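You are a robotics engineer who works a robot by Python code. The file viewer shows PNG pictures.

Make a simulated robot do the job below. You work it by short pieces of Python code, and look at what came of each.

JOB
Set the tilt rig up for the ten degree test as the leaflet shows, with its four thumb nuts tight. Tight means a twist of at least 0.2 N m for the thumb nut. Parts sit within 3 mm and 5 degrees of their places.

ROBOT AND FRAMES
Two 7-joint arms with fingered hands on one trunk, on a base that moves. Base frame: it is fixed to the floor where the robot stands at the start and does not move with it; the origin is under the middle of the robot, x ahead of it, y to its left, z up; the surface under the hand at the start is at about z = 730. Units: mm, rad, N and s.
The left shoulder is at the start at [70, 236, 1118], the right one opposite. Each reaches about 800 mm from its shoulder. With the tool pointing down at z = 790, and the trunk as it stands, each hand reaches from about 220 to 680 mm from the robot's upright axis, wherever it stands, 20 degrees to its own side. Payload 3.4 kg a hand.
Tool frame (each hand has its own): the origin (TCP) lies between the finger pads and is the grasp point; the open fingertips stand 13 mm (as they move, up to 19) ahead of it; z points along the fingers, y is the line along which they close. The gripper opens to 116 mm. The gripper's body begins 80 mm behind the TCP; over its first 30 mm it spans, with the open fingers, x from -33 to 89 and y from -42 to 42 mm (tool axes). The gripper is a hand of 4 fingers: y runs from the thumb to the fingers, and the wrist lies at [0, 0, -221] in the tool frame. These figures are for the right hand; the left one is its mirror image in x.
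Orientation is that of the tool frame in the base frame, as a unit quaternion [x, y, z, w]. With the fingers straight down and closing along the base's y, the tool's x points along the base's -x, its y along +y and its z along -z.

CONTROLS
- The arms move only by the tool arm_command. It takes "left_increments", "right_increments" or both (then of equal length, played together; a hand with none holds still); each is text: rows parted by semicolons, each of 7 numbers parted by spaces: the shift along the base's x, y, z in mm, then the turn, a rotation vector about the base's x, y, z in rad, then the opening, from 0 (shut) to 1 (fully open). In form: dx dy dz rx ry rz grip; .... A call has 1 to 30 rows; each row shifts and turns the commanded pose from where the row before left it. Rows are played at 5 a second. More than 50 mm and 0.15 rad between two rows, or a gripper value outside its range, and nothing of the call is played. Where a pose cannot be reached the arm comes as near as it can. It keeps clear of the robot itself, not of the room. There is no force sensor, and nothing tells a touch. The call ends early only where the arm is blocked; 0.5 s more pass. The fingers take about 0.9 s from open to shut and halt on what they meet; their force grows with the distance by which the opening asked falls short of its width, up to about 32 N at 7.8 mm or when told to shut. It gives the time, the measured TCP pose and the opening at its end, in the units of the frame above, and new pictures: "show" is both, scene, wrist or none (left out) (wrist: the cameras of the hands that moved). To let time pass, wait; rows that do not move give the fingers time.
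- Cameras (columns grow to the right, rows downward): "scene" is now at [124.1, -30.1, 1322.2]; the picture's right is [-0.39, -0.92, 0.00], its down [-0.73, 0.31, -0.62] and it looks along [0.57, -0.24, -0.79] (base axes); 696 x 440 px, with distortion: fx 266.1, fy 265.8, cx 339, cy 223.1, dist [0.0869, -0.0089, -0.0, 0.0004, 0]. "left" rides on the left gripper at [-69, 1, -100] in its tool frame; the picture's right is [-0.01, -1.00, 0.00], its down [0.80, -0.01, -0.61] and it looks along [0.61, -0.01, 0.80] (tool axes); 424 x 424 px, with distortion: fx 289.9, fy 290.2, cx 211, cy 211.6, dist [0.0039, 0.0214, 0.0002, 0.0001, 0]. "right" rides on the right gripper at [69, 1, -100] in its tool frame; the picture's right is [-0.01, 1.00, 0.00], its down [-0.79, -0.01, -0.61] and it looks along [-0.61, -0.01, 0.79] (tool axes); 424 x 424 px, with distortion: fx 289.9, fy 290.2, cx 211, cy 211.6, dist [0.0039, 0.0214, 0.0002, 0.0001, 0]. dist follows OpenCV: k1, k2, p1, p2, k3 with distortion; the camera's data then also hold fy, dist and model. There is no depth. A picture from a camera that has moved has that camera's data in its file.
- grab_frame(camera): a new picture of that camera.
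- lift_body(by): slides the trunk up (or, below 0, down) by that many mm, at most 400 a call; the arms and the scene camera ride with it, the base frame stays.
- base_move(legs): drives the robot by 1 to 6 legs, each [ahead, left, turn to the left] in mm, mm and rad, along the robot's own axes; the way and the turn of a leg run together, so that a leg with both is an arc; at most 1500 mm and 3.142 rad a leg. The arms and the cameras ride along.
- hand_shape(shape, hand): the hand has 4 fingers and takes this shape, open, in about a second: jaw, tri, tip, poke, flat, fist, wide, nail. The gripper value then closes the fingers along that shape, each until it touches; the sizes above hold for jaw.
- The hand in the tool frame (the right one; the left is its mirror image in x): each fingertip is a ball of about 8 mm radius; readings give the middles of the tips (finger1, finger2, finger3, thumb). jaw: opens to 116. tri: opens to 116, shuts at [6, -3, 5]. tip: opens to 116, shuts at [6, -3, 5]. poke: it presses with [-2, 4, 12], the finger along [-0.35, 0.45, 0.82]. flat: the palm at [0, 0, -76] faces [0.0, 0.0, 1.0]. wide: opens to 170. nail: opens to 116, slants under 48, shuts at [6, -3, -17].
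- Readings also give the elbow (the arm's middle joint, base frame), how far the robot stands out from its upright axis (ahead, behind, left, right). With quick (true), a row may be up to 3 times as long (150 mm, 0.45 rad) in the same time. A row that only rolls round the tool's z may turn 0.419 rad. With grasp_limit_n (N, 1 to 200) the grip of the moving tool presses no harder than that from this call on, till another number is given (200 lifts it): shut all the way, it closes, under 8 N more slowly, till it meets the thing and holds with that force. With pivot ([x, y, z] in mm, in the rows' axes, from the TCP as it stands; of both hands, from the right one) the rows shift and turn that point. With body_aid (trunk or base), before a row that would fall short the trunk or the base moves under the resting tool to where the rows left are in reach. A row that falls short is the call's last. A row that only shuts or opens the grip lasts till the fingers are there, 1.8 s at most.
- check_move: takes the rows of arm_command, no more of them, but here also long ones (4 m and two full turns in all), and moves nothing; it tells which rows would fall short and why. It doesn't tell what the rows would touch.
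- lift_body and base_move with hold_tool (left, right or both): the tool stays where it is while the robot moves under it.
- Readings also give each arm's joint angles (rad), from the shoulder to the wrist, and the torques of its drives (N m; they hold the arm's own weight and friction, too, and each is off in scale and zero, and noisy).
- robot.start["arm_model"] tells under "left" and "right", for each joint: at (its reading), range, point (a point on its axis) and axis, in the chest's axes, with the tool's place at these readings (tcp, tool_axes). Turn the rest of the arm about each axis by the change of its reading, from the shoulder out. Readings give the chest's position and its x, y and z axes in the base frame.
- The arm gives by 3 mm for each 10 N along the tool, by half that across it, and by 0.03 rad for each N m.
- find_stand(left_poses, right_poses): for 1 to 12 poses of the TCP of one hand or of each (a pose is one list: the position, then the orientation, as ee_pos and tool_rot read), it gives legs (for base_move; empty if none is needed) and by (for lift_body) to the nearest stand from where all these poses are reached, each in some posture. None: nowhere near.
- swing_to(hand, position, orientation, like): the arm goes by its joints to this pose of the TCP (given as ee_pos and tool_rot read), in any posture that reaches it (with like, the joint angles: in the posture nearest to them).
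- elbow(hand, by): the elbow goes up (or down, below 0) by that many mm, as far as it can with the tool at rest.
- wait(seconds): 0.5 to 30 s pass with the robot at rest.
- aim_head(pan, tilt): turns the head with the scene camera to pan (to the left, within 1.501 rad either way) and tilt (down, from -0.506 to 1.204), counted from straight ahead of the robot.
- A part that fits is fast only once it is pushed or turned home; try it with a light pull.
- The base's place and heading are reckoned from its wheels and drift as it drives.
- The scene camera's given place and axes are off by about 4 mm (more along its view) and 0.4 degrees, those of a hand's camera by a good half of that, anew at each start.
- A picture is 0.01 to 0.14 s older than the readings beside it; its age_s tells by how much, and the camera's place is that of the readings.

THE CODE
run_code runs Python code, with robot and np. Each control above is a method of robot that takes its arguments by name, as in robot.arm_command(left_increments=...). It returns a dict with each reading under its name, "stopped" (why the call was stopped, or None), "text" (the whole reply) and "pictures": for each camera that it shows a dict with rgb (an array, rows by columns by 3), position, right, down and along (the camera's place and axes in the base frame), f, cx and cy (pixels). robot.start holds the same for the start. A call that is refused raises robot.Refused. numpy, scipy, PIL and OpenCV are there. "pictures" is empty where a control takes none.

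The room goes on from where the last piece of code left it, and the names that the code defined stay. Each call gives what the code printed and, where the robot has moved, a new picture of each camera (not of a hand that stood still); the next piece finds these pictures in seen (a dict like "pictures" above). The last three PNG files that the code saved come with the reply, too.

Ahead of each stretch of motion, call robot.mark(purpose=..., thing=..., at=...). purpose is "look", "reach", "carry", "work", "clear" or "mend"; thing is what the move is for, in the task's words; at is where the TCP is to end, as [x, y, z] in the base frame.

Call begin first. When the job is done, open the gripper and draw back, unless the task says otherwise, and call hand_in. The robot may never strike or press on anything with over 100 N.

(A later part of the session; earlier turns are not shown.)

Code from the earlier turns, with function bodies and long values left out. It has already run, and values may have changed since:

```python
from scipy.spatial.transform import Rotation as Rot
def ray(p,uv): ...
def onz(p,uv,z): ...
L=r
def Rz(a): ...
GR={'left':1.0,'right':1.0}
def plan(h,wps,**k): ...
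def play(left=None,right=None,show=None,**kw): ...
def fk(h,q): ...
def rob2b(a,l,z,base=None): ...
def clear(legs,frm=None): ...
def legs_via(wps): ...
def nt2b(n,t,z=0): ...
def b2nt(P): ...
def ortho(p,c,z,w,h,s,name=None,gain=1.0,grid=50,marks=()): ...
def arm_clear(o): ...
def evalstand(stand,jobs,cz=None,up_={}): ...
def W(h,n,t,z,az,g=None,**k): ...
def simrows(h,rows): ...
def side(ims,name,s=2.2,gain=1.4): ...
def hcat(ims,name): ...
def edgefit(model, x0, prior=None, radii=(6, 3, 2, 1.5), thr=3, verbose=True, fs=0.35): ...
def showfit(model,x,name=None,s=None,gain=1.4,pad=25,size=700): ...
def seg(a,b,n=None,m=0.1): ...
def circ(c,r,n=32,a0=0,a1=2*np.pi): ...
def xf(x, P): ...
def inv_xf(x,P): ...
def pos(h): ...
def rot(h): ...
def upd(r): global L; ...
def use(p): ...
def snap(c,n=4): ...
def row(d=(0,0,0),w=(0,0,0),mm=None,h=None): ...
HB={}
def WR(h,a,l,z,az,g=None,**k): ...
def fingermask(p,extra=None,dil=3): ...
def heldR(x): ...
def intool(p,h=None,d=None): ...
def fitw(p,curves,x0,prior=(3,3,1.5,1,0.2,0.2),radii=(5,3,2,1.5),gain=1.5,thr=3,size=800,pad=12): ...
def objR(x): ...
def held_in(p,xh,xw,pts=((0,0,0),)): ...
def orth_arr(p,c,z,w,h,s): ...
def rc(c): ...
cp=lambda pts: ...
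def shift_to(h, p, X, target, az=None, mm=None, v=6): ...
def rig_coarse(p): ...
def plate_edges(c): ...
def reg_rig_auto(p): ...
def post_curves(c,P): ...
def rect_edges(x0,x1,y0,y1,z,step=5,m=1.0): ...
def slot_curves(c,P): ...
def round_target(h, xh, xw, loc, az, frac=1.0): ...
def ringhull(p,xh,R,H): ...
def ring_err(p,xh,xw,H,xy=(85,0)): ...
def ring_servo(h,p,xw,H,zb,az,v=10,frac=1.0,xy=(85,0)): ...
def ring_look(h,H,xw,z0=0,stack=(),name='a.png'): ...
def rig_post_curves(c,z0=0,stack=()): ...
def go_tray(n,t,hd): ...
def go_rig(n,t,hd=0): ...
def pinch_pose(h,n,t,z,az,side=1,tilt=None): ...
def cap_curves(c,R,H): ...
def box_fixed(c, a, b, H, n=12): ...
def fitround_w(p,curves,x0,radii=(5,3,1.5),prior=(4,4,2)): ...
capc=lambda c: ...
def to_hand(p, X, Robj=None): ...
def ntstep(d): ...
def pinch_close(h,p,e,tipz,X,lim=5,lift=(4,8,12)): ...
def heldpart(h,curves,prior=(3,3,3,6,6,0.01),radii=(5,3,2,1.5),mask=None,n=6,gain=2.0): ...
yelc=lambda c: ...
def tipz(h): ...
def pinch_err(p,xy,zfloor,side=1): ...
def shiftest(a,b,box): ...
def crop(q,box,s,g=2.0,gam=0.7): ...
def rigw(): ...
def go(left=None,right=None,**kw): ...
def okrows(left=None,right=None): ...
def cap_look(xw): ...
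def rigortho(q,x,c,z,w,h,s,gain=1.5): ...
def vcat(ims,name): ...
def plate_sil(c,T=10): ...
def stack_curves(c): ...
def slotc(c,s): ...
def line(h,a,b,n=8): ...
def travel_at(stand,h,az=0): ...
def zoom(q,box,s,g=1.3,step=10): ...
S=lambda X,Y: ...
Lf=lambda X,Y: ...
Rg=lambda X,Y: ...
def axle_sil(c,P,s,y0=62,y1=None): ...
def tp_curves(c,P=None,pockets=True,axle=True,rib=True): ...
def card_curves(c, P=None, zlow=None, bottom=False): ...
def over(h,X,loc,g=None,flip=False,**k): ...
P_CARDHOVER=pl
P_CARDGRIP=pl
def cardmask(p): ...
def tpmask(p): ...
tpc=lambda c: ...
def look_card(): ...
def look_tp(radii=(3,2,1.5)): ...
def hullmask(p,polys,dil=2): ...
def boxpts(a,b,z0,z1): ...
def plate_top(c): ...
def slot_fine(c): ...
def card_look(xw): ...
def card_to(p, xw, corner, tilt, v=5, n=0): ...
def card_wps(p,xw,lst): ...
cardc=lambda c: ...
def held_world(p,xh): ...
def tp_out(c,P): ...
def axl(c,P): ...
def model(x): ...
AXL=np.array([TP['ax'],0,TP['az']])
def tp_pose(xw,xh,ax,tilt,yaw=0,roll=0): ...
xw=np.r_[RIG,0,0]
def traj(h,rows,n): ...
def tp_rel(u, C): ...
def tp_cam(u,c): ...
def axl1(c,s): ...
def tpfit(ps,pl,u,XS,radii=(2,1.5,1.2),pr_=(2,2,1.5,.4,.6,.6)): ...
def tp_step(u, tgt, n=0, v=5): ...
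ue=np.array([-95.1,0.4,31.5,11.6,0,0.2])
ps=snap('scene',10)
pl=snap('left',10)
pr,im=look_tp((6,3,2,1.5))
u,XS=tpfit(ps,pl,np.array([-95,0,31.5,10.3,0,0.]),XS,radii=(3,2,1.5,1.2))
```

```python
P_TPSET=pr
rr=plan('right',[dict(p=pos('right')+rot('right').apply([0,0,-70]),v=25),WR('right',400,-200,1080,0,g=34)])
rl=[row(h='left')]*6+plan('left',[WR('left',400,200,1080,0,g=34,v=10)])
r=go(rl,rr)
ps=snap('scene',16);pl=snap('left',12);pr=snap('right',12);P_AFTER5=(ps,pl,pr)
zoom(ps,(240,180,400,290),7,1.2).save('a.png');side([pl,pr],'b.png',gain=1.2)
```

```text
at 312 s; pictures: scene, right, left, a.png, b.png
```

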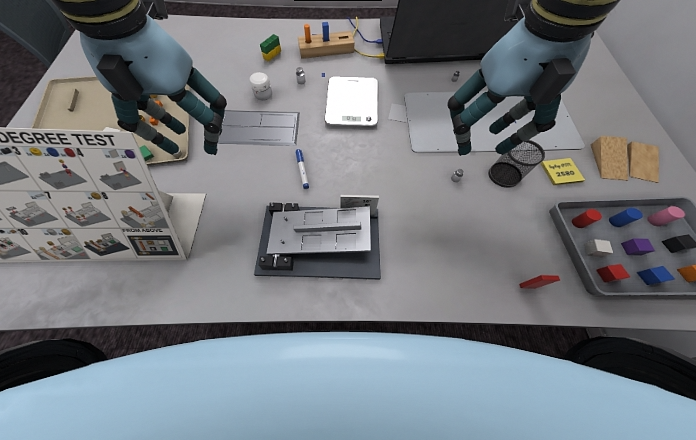

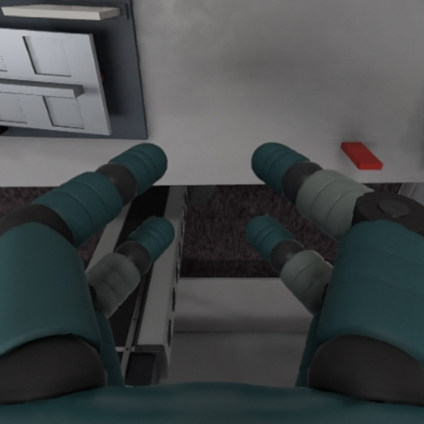

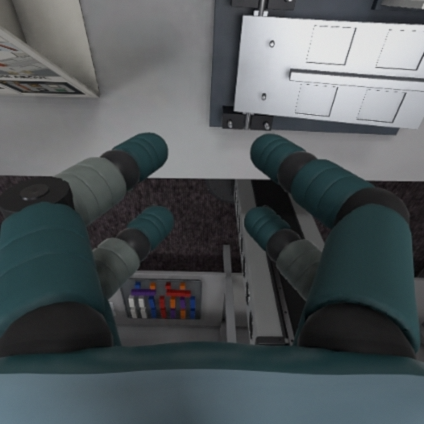

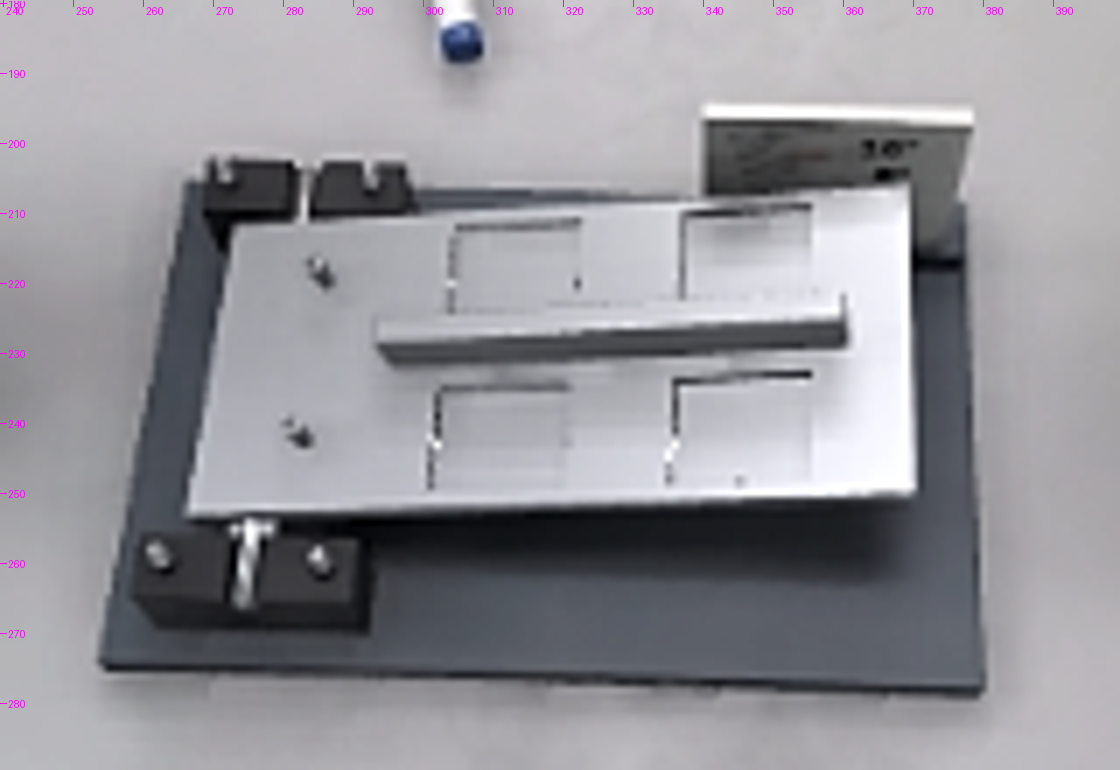

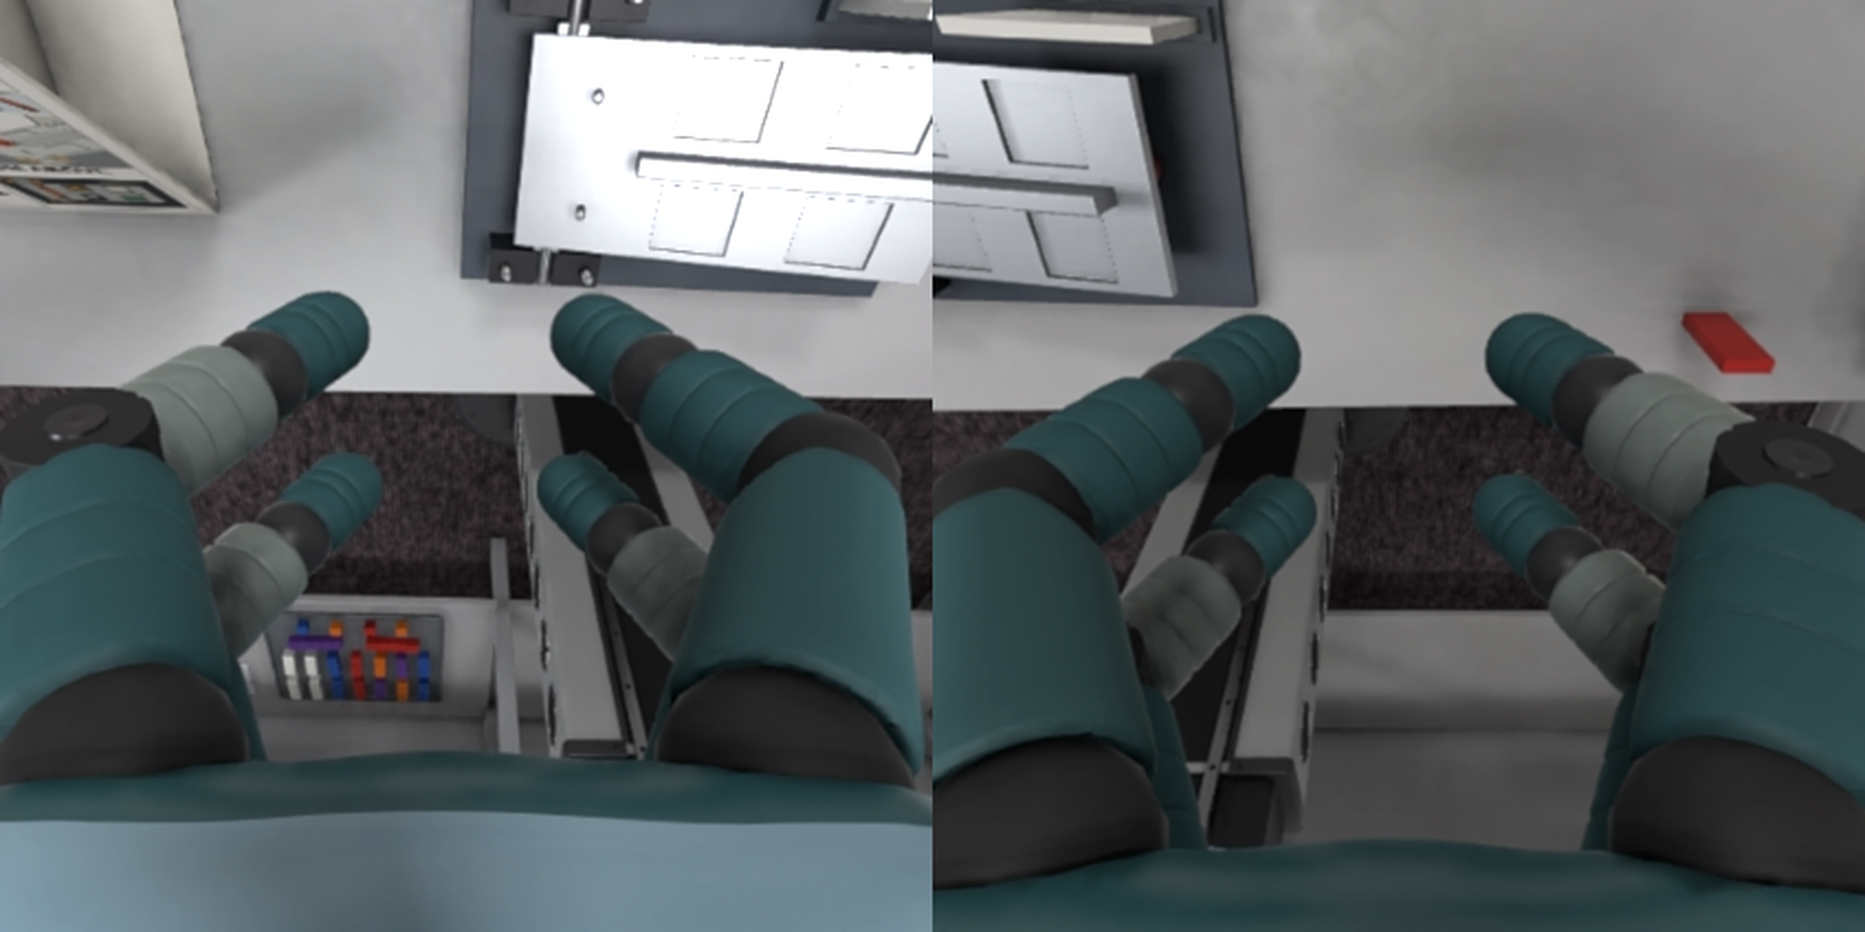

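```python
qL=intool(pl);qR=intool(pr)
def onx(q,uv,x):
    d=ray(q,[uv])[0];o=np.array(q['position']);return (o+d*(x-o[0])/d[0]).round(1)
# nail shape, opening 41 (picture scaled 2.2): tip, distal joint ; near pair and far pair
for nm,uv,x_ in [('tip',(296,388),-19),('dip',(190,432),-19),('pip',(-10,480),-19),('tip2',(327,547),19),('dip2',(238,602),19),('pip2',(140,650),19)]:
    print('nail',nm,onx(qL,np.array(uv)/2.2,x_))
for nm,uv,x_ in [('tip',(330,333),-19),('dip',(265,370),-19),('pip',(85,440),-19),('tip2',(348,488),19),('dip2',(295,538),19)]:
    print('jaw34',nm,onx(qL,np.array(uv)/2.2,x_))
def strap_curves(c,Ln=72,Wd=22,H=6,hr=3.6,sides=True):
    out=rect_edges(-Ln/2,Ln/2,-Wd/2,Wd/2,0,(22,7))+[circ([s*26,0,0],hr,16) for s in(1,-1)]
    if sides:
        for s in(1,-1):
            if s*c[1]>Wd/2+25: out.append(seg([-Ln/2,s*Wd/2,-H],[Ln/2,s*Wd/2,-H],16))
            if s*c[0]>Ln/2+25: out.append(seg([s*Ln/2,-Wd/2,-H],[s*Ln/2,Wd/2,-H],6))
    return out
q1,q2=P_CARDHOVER,P_CARDGRIP
A=onz(q2,[(285.5,74.3),(373.3,86.8)],739);A=b2nt(A);c=A.mean(0);print(A,np.linalg.norm(A[0]-A[1]))
Xs=np.r_[c,np.degrees(np.arctan2(*(A[0]-A[1])[[1,0]])),0,0]
def model(x):
    out=[]
    for i,q in enumerate((q1,q2)):
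        X=np.r_[x[4+3*i:7+3*i],x[10],0,0];out+=[(q,xf(X,C)) for C in strap_curves(inv_xf(X,q['position']),*x[:4])]
    return out
for q in (q1,q2): q['mask']=fingermask(q)
x=edgefit(model,np.r_[72,22,6,3.6,Xs[:3],Xs[:3],Xs[3]],prior=[1,1,2,1,3,3,3,3,3,3,2],radii=(3,2,1.5))
hcat(showfit(model,x,None,gain=1.2,size=850,pad=10),'a.png')
```

```text
nail tip [-19.   26.3 -16.1]
nail dip [-19.   39.1 -28.9]
nail pip [-19.   60.9 -40.3]
nail tip2 [ 19.   26.3 -14. ]
nail dip2 [ 19.   40.  -28.3]
nail pip2 [ 19.   53.5 -38.7]
jaw34 tip [-19.   24.2   3.9]
jaw34 dip [-19.   32.8 -10.4]
jaw34 pip [-19.   53.1 -31.1]
jaw34 tip2 [19.  24.8  4.5]
jaw34 dip2 [ 19.   33.2 -11.5]
[[1076.86  191.93  739.  ]
 [1024.34  188.6   739.  ]] 52.61971215831792
fit [  71.49   21.59    0.56    3.71 1050.49  190.25  740.43 1051.13  190.1   740.4     3.37] sd [0.2  0.08 0.6  0.04 0.21 0.08 0.58 0.19 0.08 0.44 0.07] n 192 / 192 med 0.08 inl 1.0
at 312 s; pictures: a.png
```

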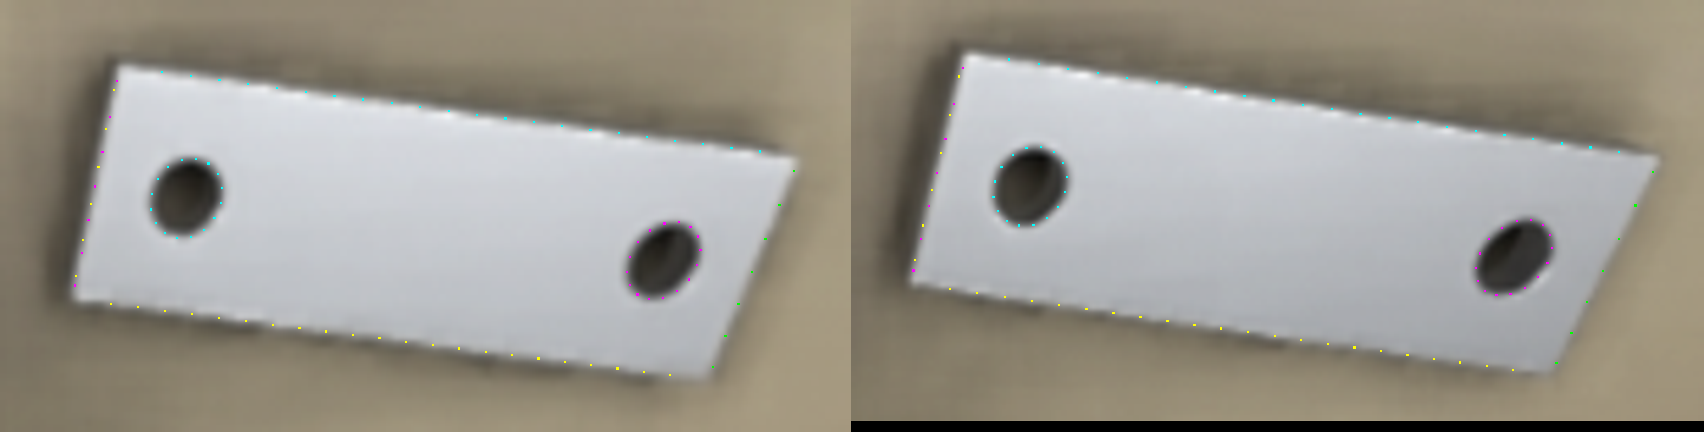

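```python
for st in [(950,740,-92),(965,750,-92)]:
    evalstand(st,[('left',line('left',travel_at(st,'left'),W('left',1056,235,725,-176.6))),('right',line('right',travel_at(st,'right'),W('right',827,462,725,-32.5)))])
for st in [(120,-200,0),(120,-230,0)]:
    evalstand(st,[('left',line('left',travel_at(st,'left',-85),W('left',585,-175,778,-92))),('right',line('right',travel_at(st,'right',60),W('right',441,-169,778,88)))])
print(clear(legs_via([(310,770,-78),(940,705,-93)])))
```

```text
(950, 740, -92) 
    left err 0.0/0.000 clr 385 q [ 1.21  0.41 -1.81  1.24 -1.77  1.11 -2.13] elb [1259.  415. 1086.]
    right err 0.0/0.000 clr -1 q [ 1.16  0.68 -2.02  2.09 -2.25  1.17 -0.98] elb [ 553.  478. 1080.]
(965, 750, -92) 
    left err 0.0/0.000 clr 385 q [ 1.21  0.34 -1.8   1.15 -1.76  1.12 -2.16] elb [1255.  421. 1083.]
    right err 0.0/0.000 clr 3 q [ 1.16  0.73 -2.01  2.08 -2.24  1.16 -1.04] elb [ 557.  495. 1084.]
(120, -200, 0) 
    left err 0.0/0.000 clr 66 q [ 1.25  0.26 -1.73  1.37 -1.83  1.28 -2.01] elb [ 447.   80. 1094.]
    right err 0.0/0.000 clr 169 q [ 1.23  0.19 -1.85  1.78 -1.98  1.32 -1.43] elb [ 447. -461. 1085.]
(120, -230, 0) 
    left err 0.0/0.000 clr 84 q [ 1.25  0.36 -1.73  1.44 -1.84  1.27 -2.03] elb [ 442.   76. 1096.]
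    right err 0.0/0.000 clr 169 q [ 1.23  0.08 -1.85  1.67 -1.95  1.32 -1.42] elb [ 448. -461. 1085.]
{'col': 102, 'foot': 102, 'chair': 197, 'chairarm': 234, 'chest': 68}
at 312 s; pictures: none, as the robot has not moved
```

```python
for st in [(960,800,-92),(980,790,-100),(1010,770,-100),(1000,800,-96),(1040,760,-105),(1030,780,-92)]:
    evalstand(st,[('left',line('left',travel_at(st,'left'),W('left',1056,235,725,-176.6))),('right',line('right',travel_at(st,'right'),W('right',827,462,725,-32.5)))])
    print('   ',clear(legs_via([(310,770,-78),st])))
```

```text
(960, 800, -92) 
    left err 0.0/0.000 clr 385 q [ 1.18  0.17 -1.74  0.75 -1.67  1.14 -2.41] elb [1204.  468. 1076.]
    right err 0.0/0.000 clr 14 q [ 1.19  0.67 -1.95  1.92 -2.11  1.14 -1.17] elb [ 566.  532. 1088.]
    {'col': 102, 'foot': 102, 'chair': 183, 'chairarm': 147, 'chest': 128}
(980, 790, -100) 
    left err 0.0/0.000 clr 385 q [ 1.2   0.44 -1.77  1.09 -1.71  1.11 -2.19] elb [1248.  426. 1086.]
    right err 0.0/0.000 clr 26 q [ 1.2   0.57 -1.94  1.86 -2.08  1.14 -1.29] elb [ 574.  561. 1085.]
    {'col': 102, 'foot': 102, 'chair': 128, 'chairarm': 202, 'chest': 128}
(1010, 770, -100) 
    left err 0.0/0.000 clr 385 q [ 1.21  0.4  -1.79  1.15 -1.74  1.11 -2.08] elb [1268.  405. 1085.]
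    right err 0.0/0.000 clr 29 q [ 1.19  0.69 -1.96  1.95 -2.13  1.13 -1.3 ] elb [ 578.  564. 1089.]
    {'col': 102, 'foot': 102, 'chair': 98, 'chairarm': 207, 'chest': 128}
(1000, 800, -96) 
    left err 0.0/0.000 clr 385 q [ 1.19  0.2  -1.75  0.81 -1.68  1.14 -2.31] elb [1227.  451. 1077.]
    right err 0.0/0.000 clr 32 q [ 1.19  0.71 -1.94  1.9  -2.09  1.12 -1.31] elb [ 580.  566. 1091.]
    {'col': 102, 'foot': 102, 'chair': 129, 'chairarm': 164, 'chest': 128}
(1040, 760, -105) 
    left err 0.0/0.000 clr 385 q [ 1.21  0.48 -1.81  1.26 -1.77  1.1  -1.95] elb [1287.  375. 1088.]
    right err 0.0/0.000 clr 46 q [ 1.19  0.69 -1.96  1.93 -2.11  1.13 -1.41] elb [ 591.  591. 1090.]
    {'col': 102, 'foot': 102, 'chair': 50, 'chairarm': 230, 'chest': 128}
(1030, 780, -92) 
    left err 0.0/0.000 clr 385 q [ 1.17  0.01 -1.76  0.69 -1.69  1.15 -2.3 ] elb [1229.  451. 1073.]
    right err 0.0/0.000 clr 34 q [ 1.17  0.93 -1.97  2.05 -2.17  1.09 -1.29] elb [ 583.  558. 1101.]
    {'col': 102, 'foot': 102, 'chair': 113, 'chairarm': 149, 'chest': 124}
at 312 s; pictures: none, as the robot has not moved
```

```python
print(L['chest position'],L['right_elbow'],L['right_joint angles'],L['left_joint angles'])
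for st in [(990,770,-97),(1000,760,-98)]:
  for cz,u_ in ((None,0),(1230,0),(None,50),(None,90)):
    print(cz,u_,end=' ')
    evalstand(st,[('left',line('left',travel_at(st,'left'),W('left',1056,235,725,-176.6))),('right',line('right',travel_at(st,'right'),W('right',827,462,725,-32.5)))],cz=cz,up_={'right':u_})
```

```text
[-76.9, -282.6, 1183.0] [-22.3, -786.6, 1226.8] [1.798, 1.002, -1.442, 2.065, -1.306, 1.792, -0.471] [1.824, 0.993, -1.459, 2.058, -1.29, 1.787, -0.464]
None 0 (990, 770, -97) 
    left err 0.0/0.000 clr 385 q [ 1.21  0.37 -1.79  1.11 -1.74  1.12 -2.14] elb [1258.  418. 1084.]
    right err 0.0/0.000 clr 18 q [ 1.18  0.69 -1.97  1.98 -2.15  1.14 -1.22] elb [ 569.  542. 1088.]
1230 0 (990, 770, -97) 
    left err 0.0/0.000 clr 385 q [ 1.12  0.27 -1.81  0.9  -1.72  1.03 -2.23] elb [1232.  426. 1106.]
    right err 0.0/0.000 clr 35 q [ 1.11  0.62 -2.02  1.83 -2.2   1.04 -1.22] elb [ 585.  539. 1114.]
None 50 (990, 770, -97) 
    left err 0.0/0.000 clr 385 q [ 1.21  0.37 -1.79  1.11 -1.74  1.12 -2.14] elb [1258.  418. 1084.]
    right err 0.0/0.000 clr 45 q [ 1.46  0.55 -2.28  1.98 -2.04  0.93 -1.08] elb [ 594.  505. 1138.]
None 90 (990, 770, -97) 
    left err 0.0/0.000 clr 385 q [ 1.21  0.37 -1.79  1.11 -1.74  1.12 -2.14] elb [1258.  418. 1084.]
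    right err 0.0/0.000 clr 73 q [ 1.61  0.41 -2.47  1.98 -1.97  0.76 -0.98] elb [ 624.  483. 1173.]
None 0 (1000, 760, -98) 
    left err 0.0/0.000 clr 385 q [ 1.21  0.39 -1.8   1.18 -1.76  1.11 -2.08] elb [1268.  404. 1085.]
    right err 0.0/0.000 clr 19 q [ 1.18  0.72 -1.98  2.01 -2.17  1.14 -1.23] elb [ 570.  544. 1088.]
1230 0 (1000, 760, -98) 
    left err 0.0/0.000 clr 385 q [ 1.12  0.3  -1.83  0.99 -1.74  1.03 -2.15] elb [1245.  411. 1108.]
    right err 0.0/0.000 clr 36 q [ 1.11  0.65 -2.03  1.86 -2.22  1.04 -1.23] elb [ 586.  541. 1115.]
None 50 (1000, 760, -98) 
    left err 0.0/0.000 clr 385 q [ 1.21  0.39 -1.8   1.18 -1.76  1.11 -2.08] elb [1268.  404. 1085.]
    right err 0.0/0.000 clr 45 q [ 1.46  0.58 -2.29  2.01 -2.06  0.93 -1.08] elb [ 594.  505. 1138.]
None 90 (1000, 760, -98) 
    left err 0.0/0.000 clr 385 q [ 1.21  0.39 -1.8   1.18 -1.76  1.11 -2.08] elb [1268.  404. 1085.]
    right err 0.0/0.000 clr 73 q [ 1.62  0.43 -2.48  2.01 -2.    0.77 -0.97] elb [ 624.  482. 1173.]
at 312 s; pictures: none, as the robot has not moved
```

```python
robot.mark(purpose='reach',thing='straps',at=list(map(float,nt2b(1056,235,725))))
ps=go_tray(1005,772,-97)
ortho(ps,(920,370),740,460,420,2.6,'a.png')
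pl=snap('left',10);pr=snap('right',10);side([pl,pr],'b.png')
```

```text
match 0.69 1.9999999999999998
reg PSI -0.402 ORG [-140.13   64.17    0.  ] res [0. 0. 0.]
robot [997.52 767.36 -96.77]
at 322 s; pictures: scene, right, left, a.png, b.png
```

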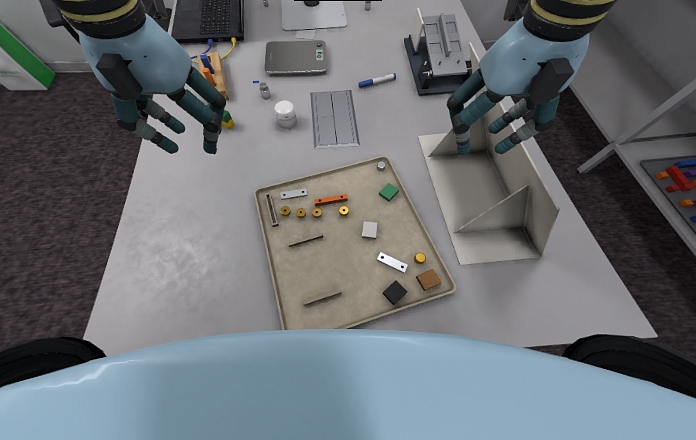

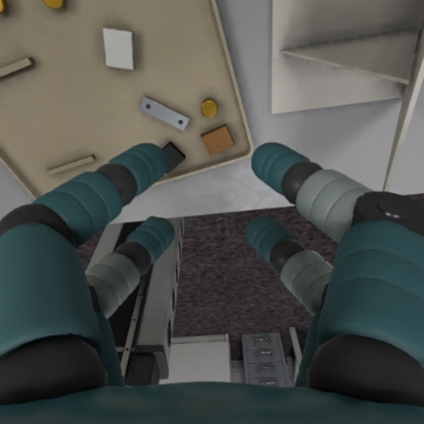

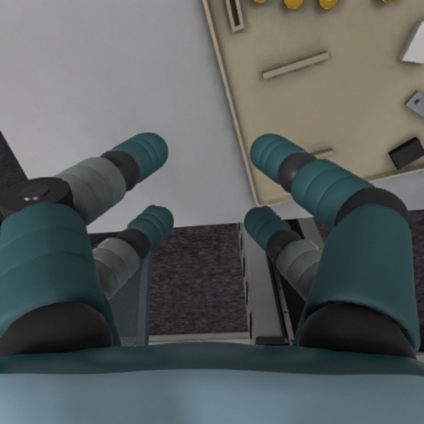

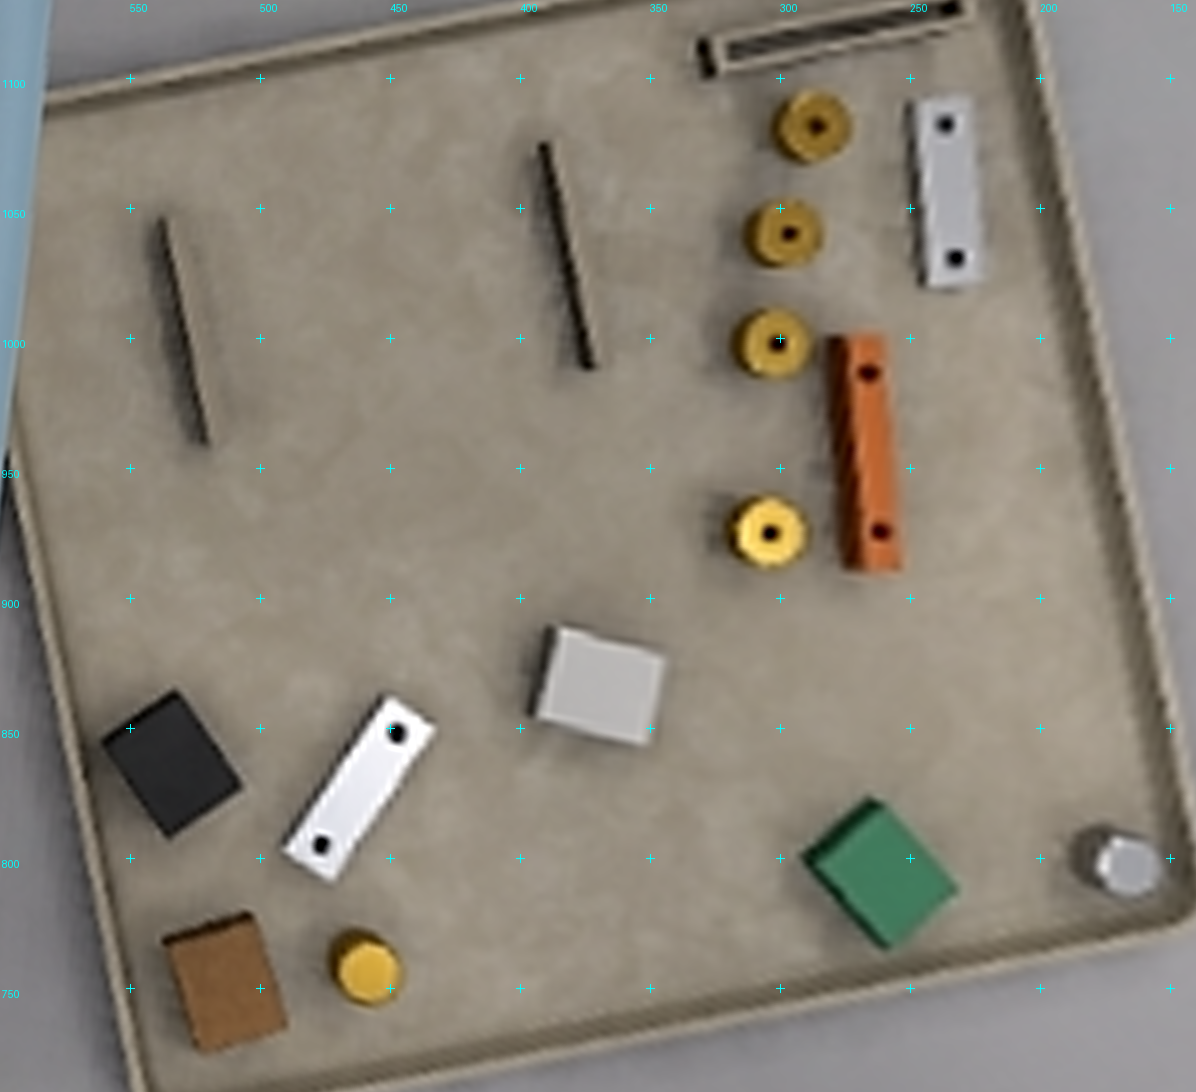

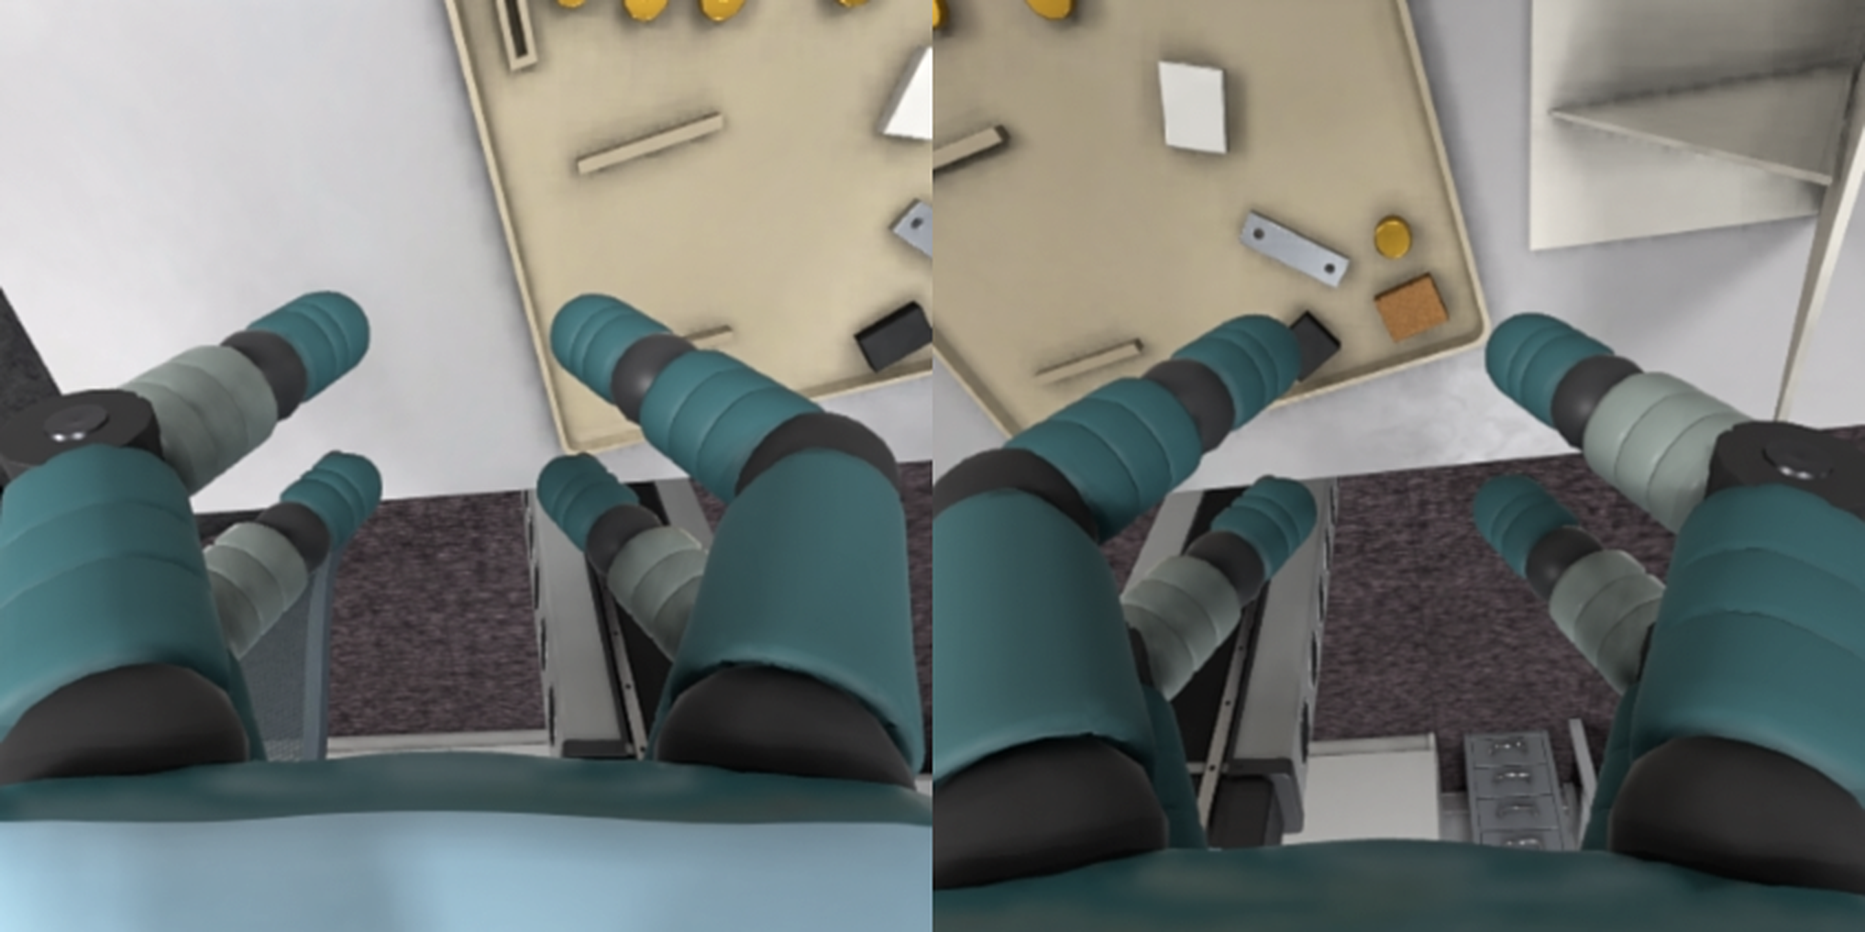

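```python
TREF=orth_arr(ps,(930,360),744,480,480,1.0)
strc=lambda c:strap_curves(c,71.8,21.8,8,3.72,sides=False)
ps.pop('mask',None)
S1,im=fitw(ps,strc,np.array([1056,234.5,740.4,3.8]),prior=(3,3,.1,2,.01,.01),radii=(2,1.5));S2,im=fitw(ps,strc,np.array([826.5,461.7,740.4,-34]),prior=(3,3,.1,2,.01,.01),radii=(2,1.5))
r=upd(robot.hand_shape(shape='nail',hand='left'));r=upd(robot.hand_shape(shape='nail',hand='right'));GR['left']=GR['right']=1.0
r=upd(robot.elbow(hand='right',by=55));print(L['right_joint angles'])
wl=over('left',S1,[0,0,24],32,flip=True);wr=over('right',S2,[0,0,24],32)
rl=plan('left',[dict(wl,p=wl['p']+[0,0,70]),dict(wl,v=25)]);rr=plan('right',[dict(wr,p=wr['p']+[0,0,70]),dict(wr,v=25)])
o=simrows('left',rl);o=simrows('right',rr);okrows(rl,rr)
```

```text
fit [1056.49  235.    740.4     4.23    0.      0.  ] sd [0.28 0.24 0.1  0.6  0.01 0.01] n 88 / 90 med 0.11 inl 1.0
fit [826.66 462.   740.4  -34.02   0.    -0.  ] sd [0.22 0.21 0.1  0.48 0.01 0.01] n 90 / 90 med 0.12 inl 1.0
[2.168, 0.986, -1.862, 2.066, -1.187, 1.611, -0.531]
left rows 15 err 0.0/0.000 clr 382 q [ 1.26  0.4  -1.76  1.21 -1.74  1.19 -2.08] elb [1275.  412. 1103.]
right rows 13 err 0.0/0.000 clr 63 q [ 1.52  0.65 -2.24  2.1  -2.    1.01 -1.08] elb [ 581.  514. 1158.]
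at 324 s; pictures: scene, right, left
```

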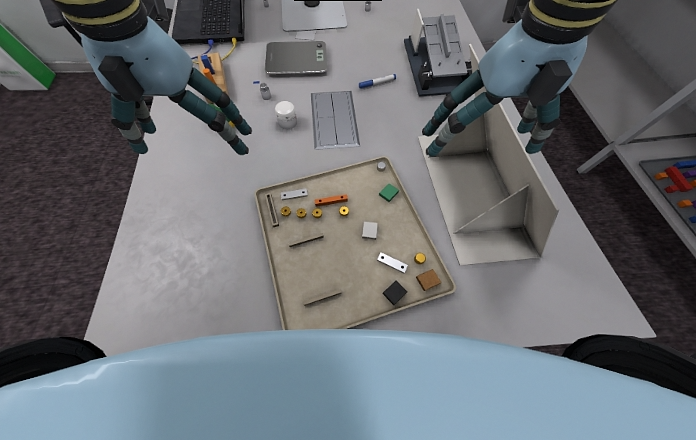

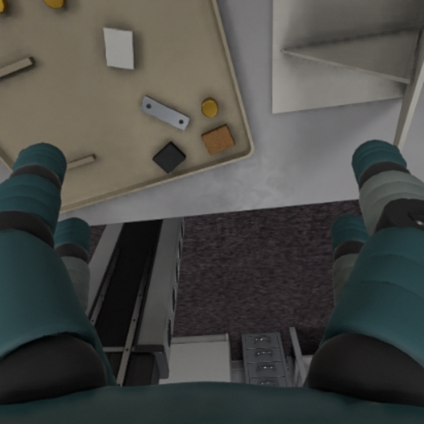

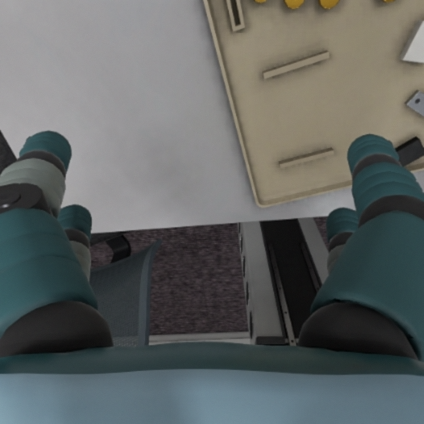

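```python
r=go(rl,rr)
def armclr(h):
    q=L[h+'_joint angles'];b=L['robot x, y, heading'];pp,RR,pts,ax=fk(h,q);Rb=Rz(b[2]).as_matrix();o=np.array([b[0],b[1],L['chest position'][2]])+Rb@np.array([4.5,0,0])
    return round(arm_clear([dict(pts=np.vstack([pts,pp])@Rb.T+o)]))
print('clear',armclr('right'),b2nt(np.array(L['right_elbow'])),L['right_joint angles'],L['left_fingertips'],L['right_fingertips'])
pl=snap('left',8);pr=snap('right',8)
for q in (pl,pr): q['mask']=fingermask(q,dil=3)
S1,im=fitw(pl,strc,S1,prior=(3,3,1.5,2,.2,.2),gain=1.0);S2,im2=fitw(pr,strc,S2,prior=(3,3,1.5,2,.2,.2),gain=1.0)
side([pl,pr],'b.png',gain=1.2)
```

```text
clear 62 [ 578.03  518.28 1153.2 ] [1.539, 0.661, -2.218, 2.117, -1.981, 1.03, -1.091] [[-19.0, 23.8, -17.3], [18.8, 24.1, -16.4], [19.1, -24.2, -17.0], [-19.4, -24.0, -17.0]] [[19.2, 23.9, -17.1], [-18.9, 24.2, -16.9], [-19.4, -24.9, -18.2], [19.4, -23.7, -16.9]]
fit [1055.68  235.61  738.51    4.05   -0.     -0.14] sd [0.14 0.05 0.3  0.11 0.2  0.18] n 88 / 90 med 0.2 inl 0.99
fit [825.25 464.24 741.08 -34.27  -0.01   0.16] sd [0.12 0.09 0.31 0.1  0.2  0.18] n 83 / 90 med 0.14 inl 0.95
at 328 s; pictures: scene, right, left, b.png
```

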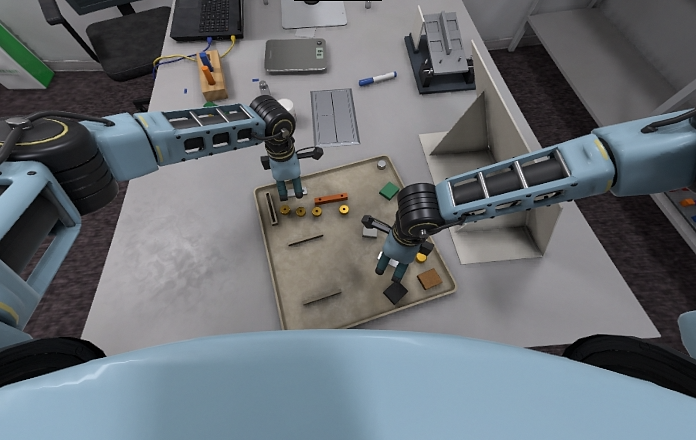

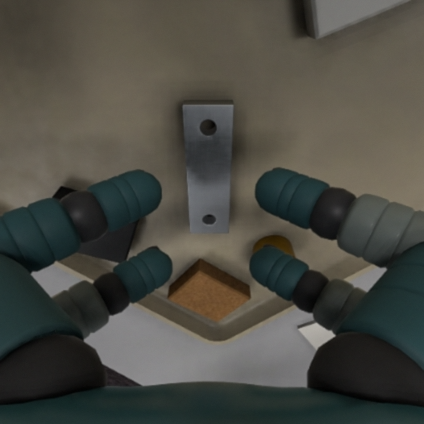

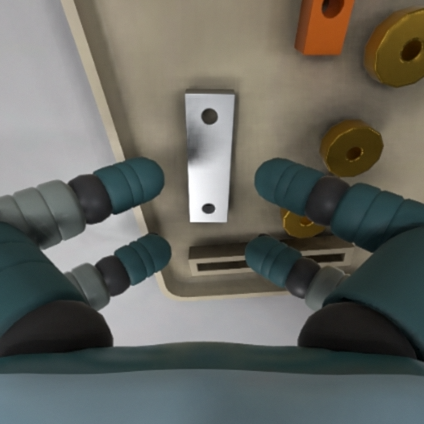

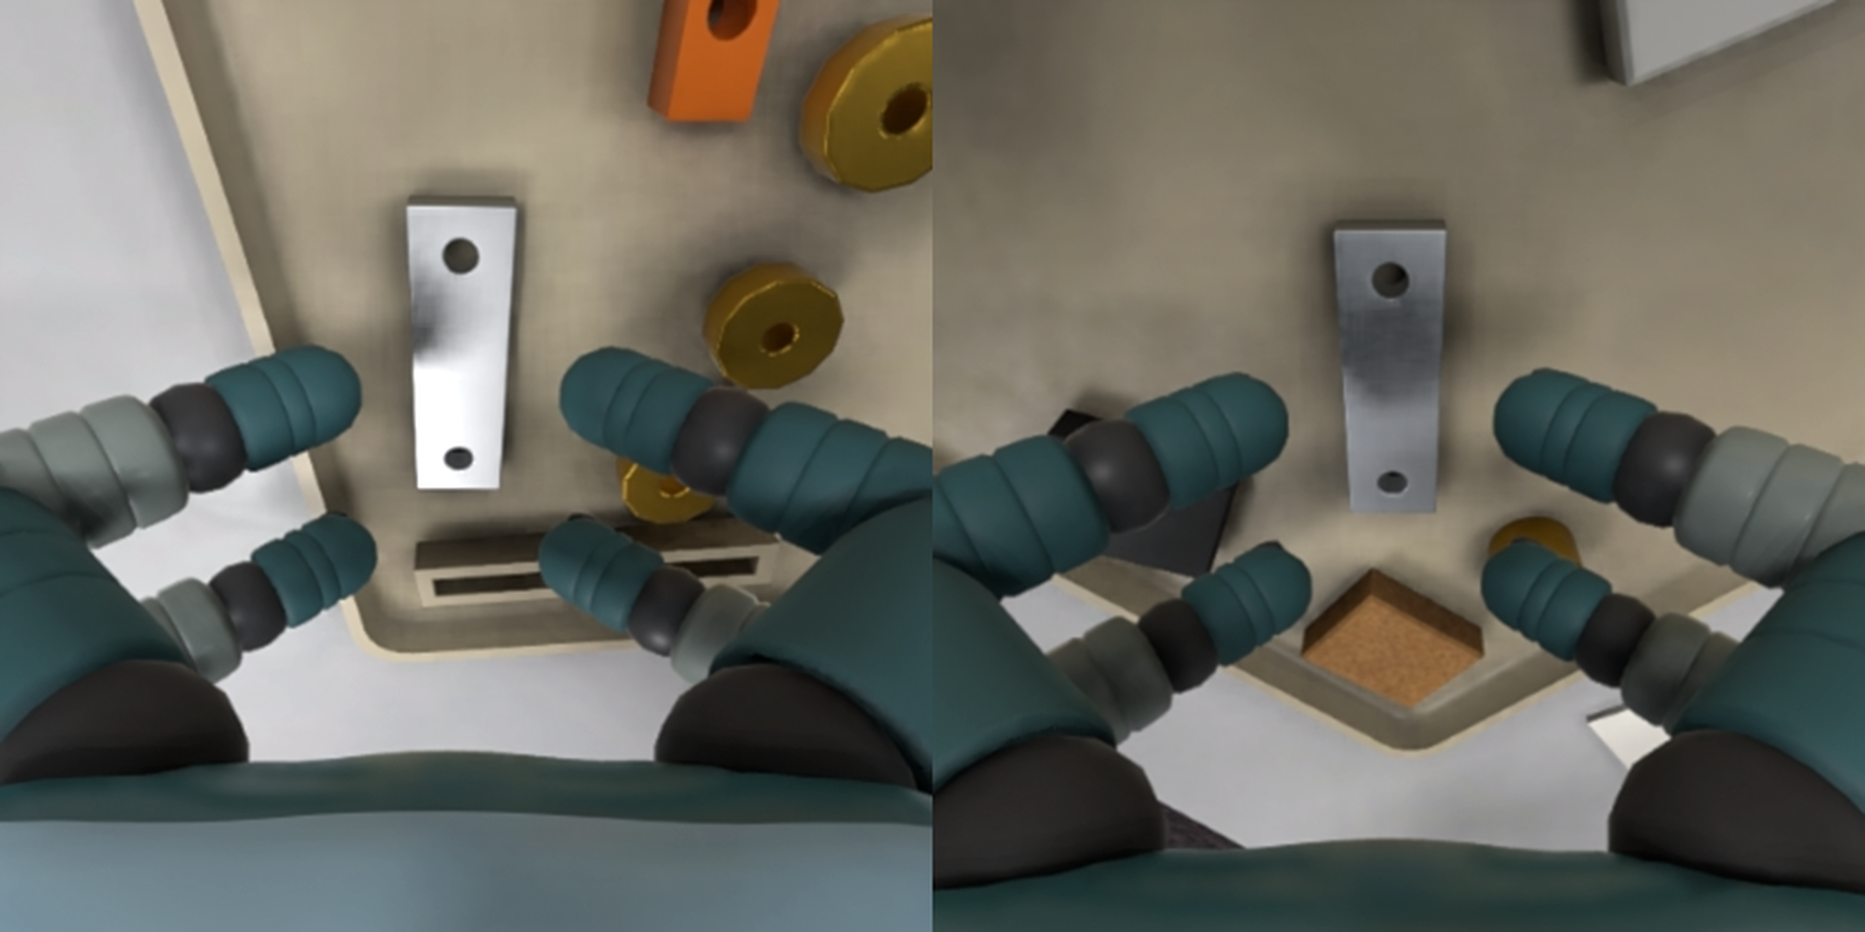

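```python
P_STRAPHOVER=(pl,pr)
use(pl);use(pr);S1[4:]=0;S2[4:]=0
r=go(plan('left',[over('left',S1,[0,-0.5,-13.3],28,flip=True,v=12)]),plan('right',[over('right',S2,[0,0,-13.3],28,v=12)]))
print('clear',armclr('right'),L['left_fingertips'],L['right_fingertips'])
pl=snap('left',8);pr=snap('right',8)
for q in (pl,pr): q['mask']=fingermask(q,dil=3)
S1,im=fitw(pl,strc,S1,prior=(3,3,1.5,2,.2,.2),gain=1.0);S2,im2=fitw(pr,strc,S2,prior=(3,3,1.5,2,.2,.2),gain=1.0)
for q,X in ((pl,S1),(pr,S2)): print(inv_xf(X,q['tp']))
side([pl,pr],'b.png',gain=1.2)
```

```text
clear 35 [[-19.1, 22.0, -17.8], [18.8, 22.7, -16.7], [19.2, -22.1, -17.7], [-19.0, -23.7, -17.2]] [[19.7, 22.6, -17.2], [-18.6, 22.2, -17.2], [-18.9, -22.8, -18.2], [19.6, -22.0, -16.4]]
fit [1054.91  235.04  739.37    4.02   -0.01   -0.4 ] sd [0.15 0.04 0.22 0.11 0.19 0.17] n 90 / 90 med 0.26 inl 0.97
fit [826.23 462.68 740.38 -33.98  -0.01   0.21] sd [0.12 0.09 0.21 0.09 0.2  0.16] n 88 / 90 med 0.18 inl 0.94
[  0.53   0.02 -13.6 ]
[ -0.07  -1.27 -14.23]
at 329 s; pictures: scene, right, left, b.png
```

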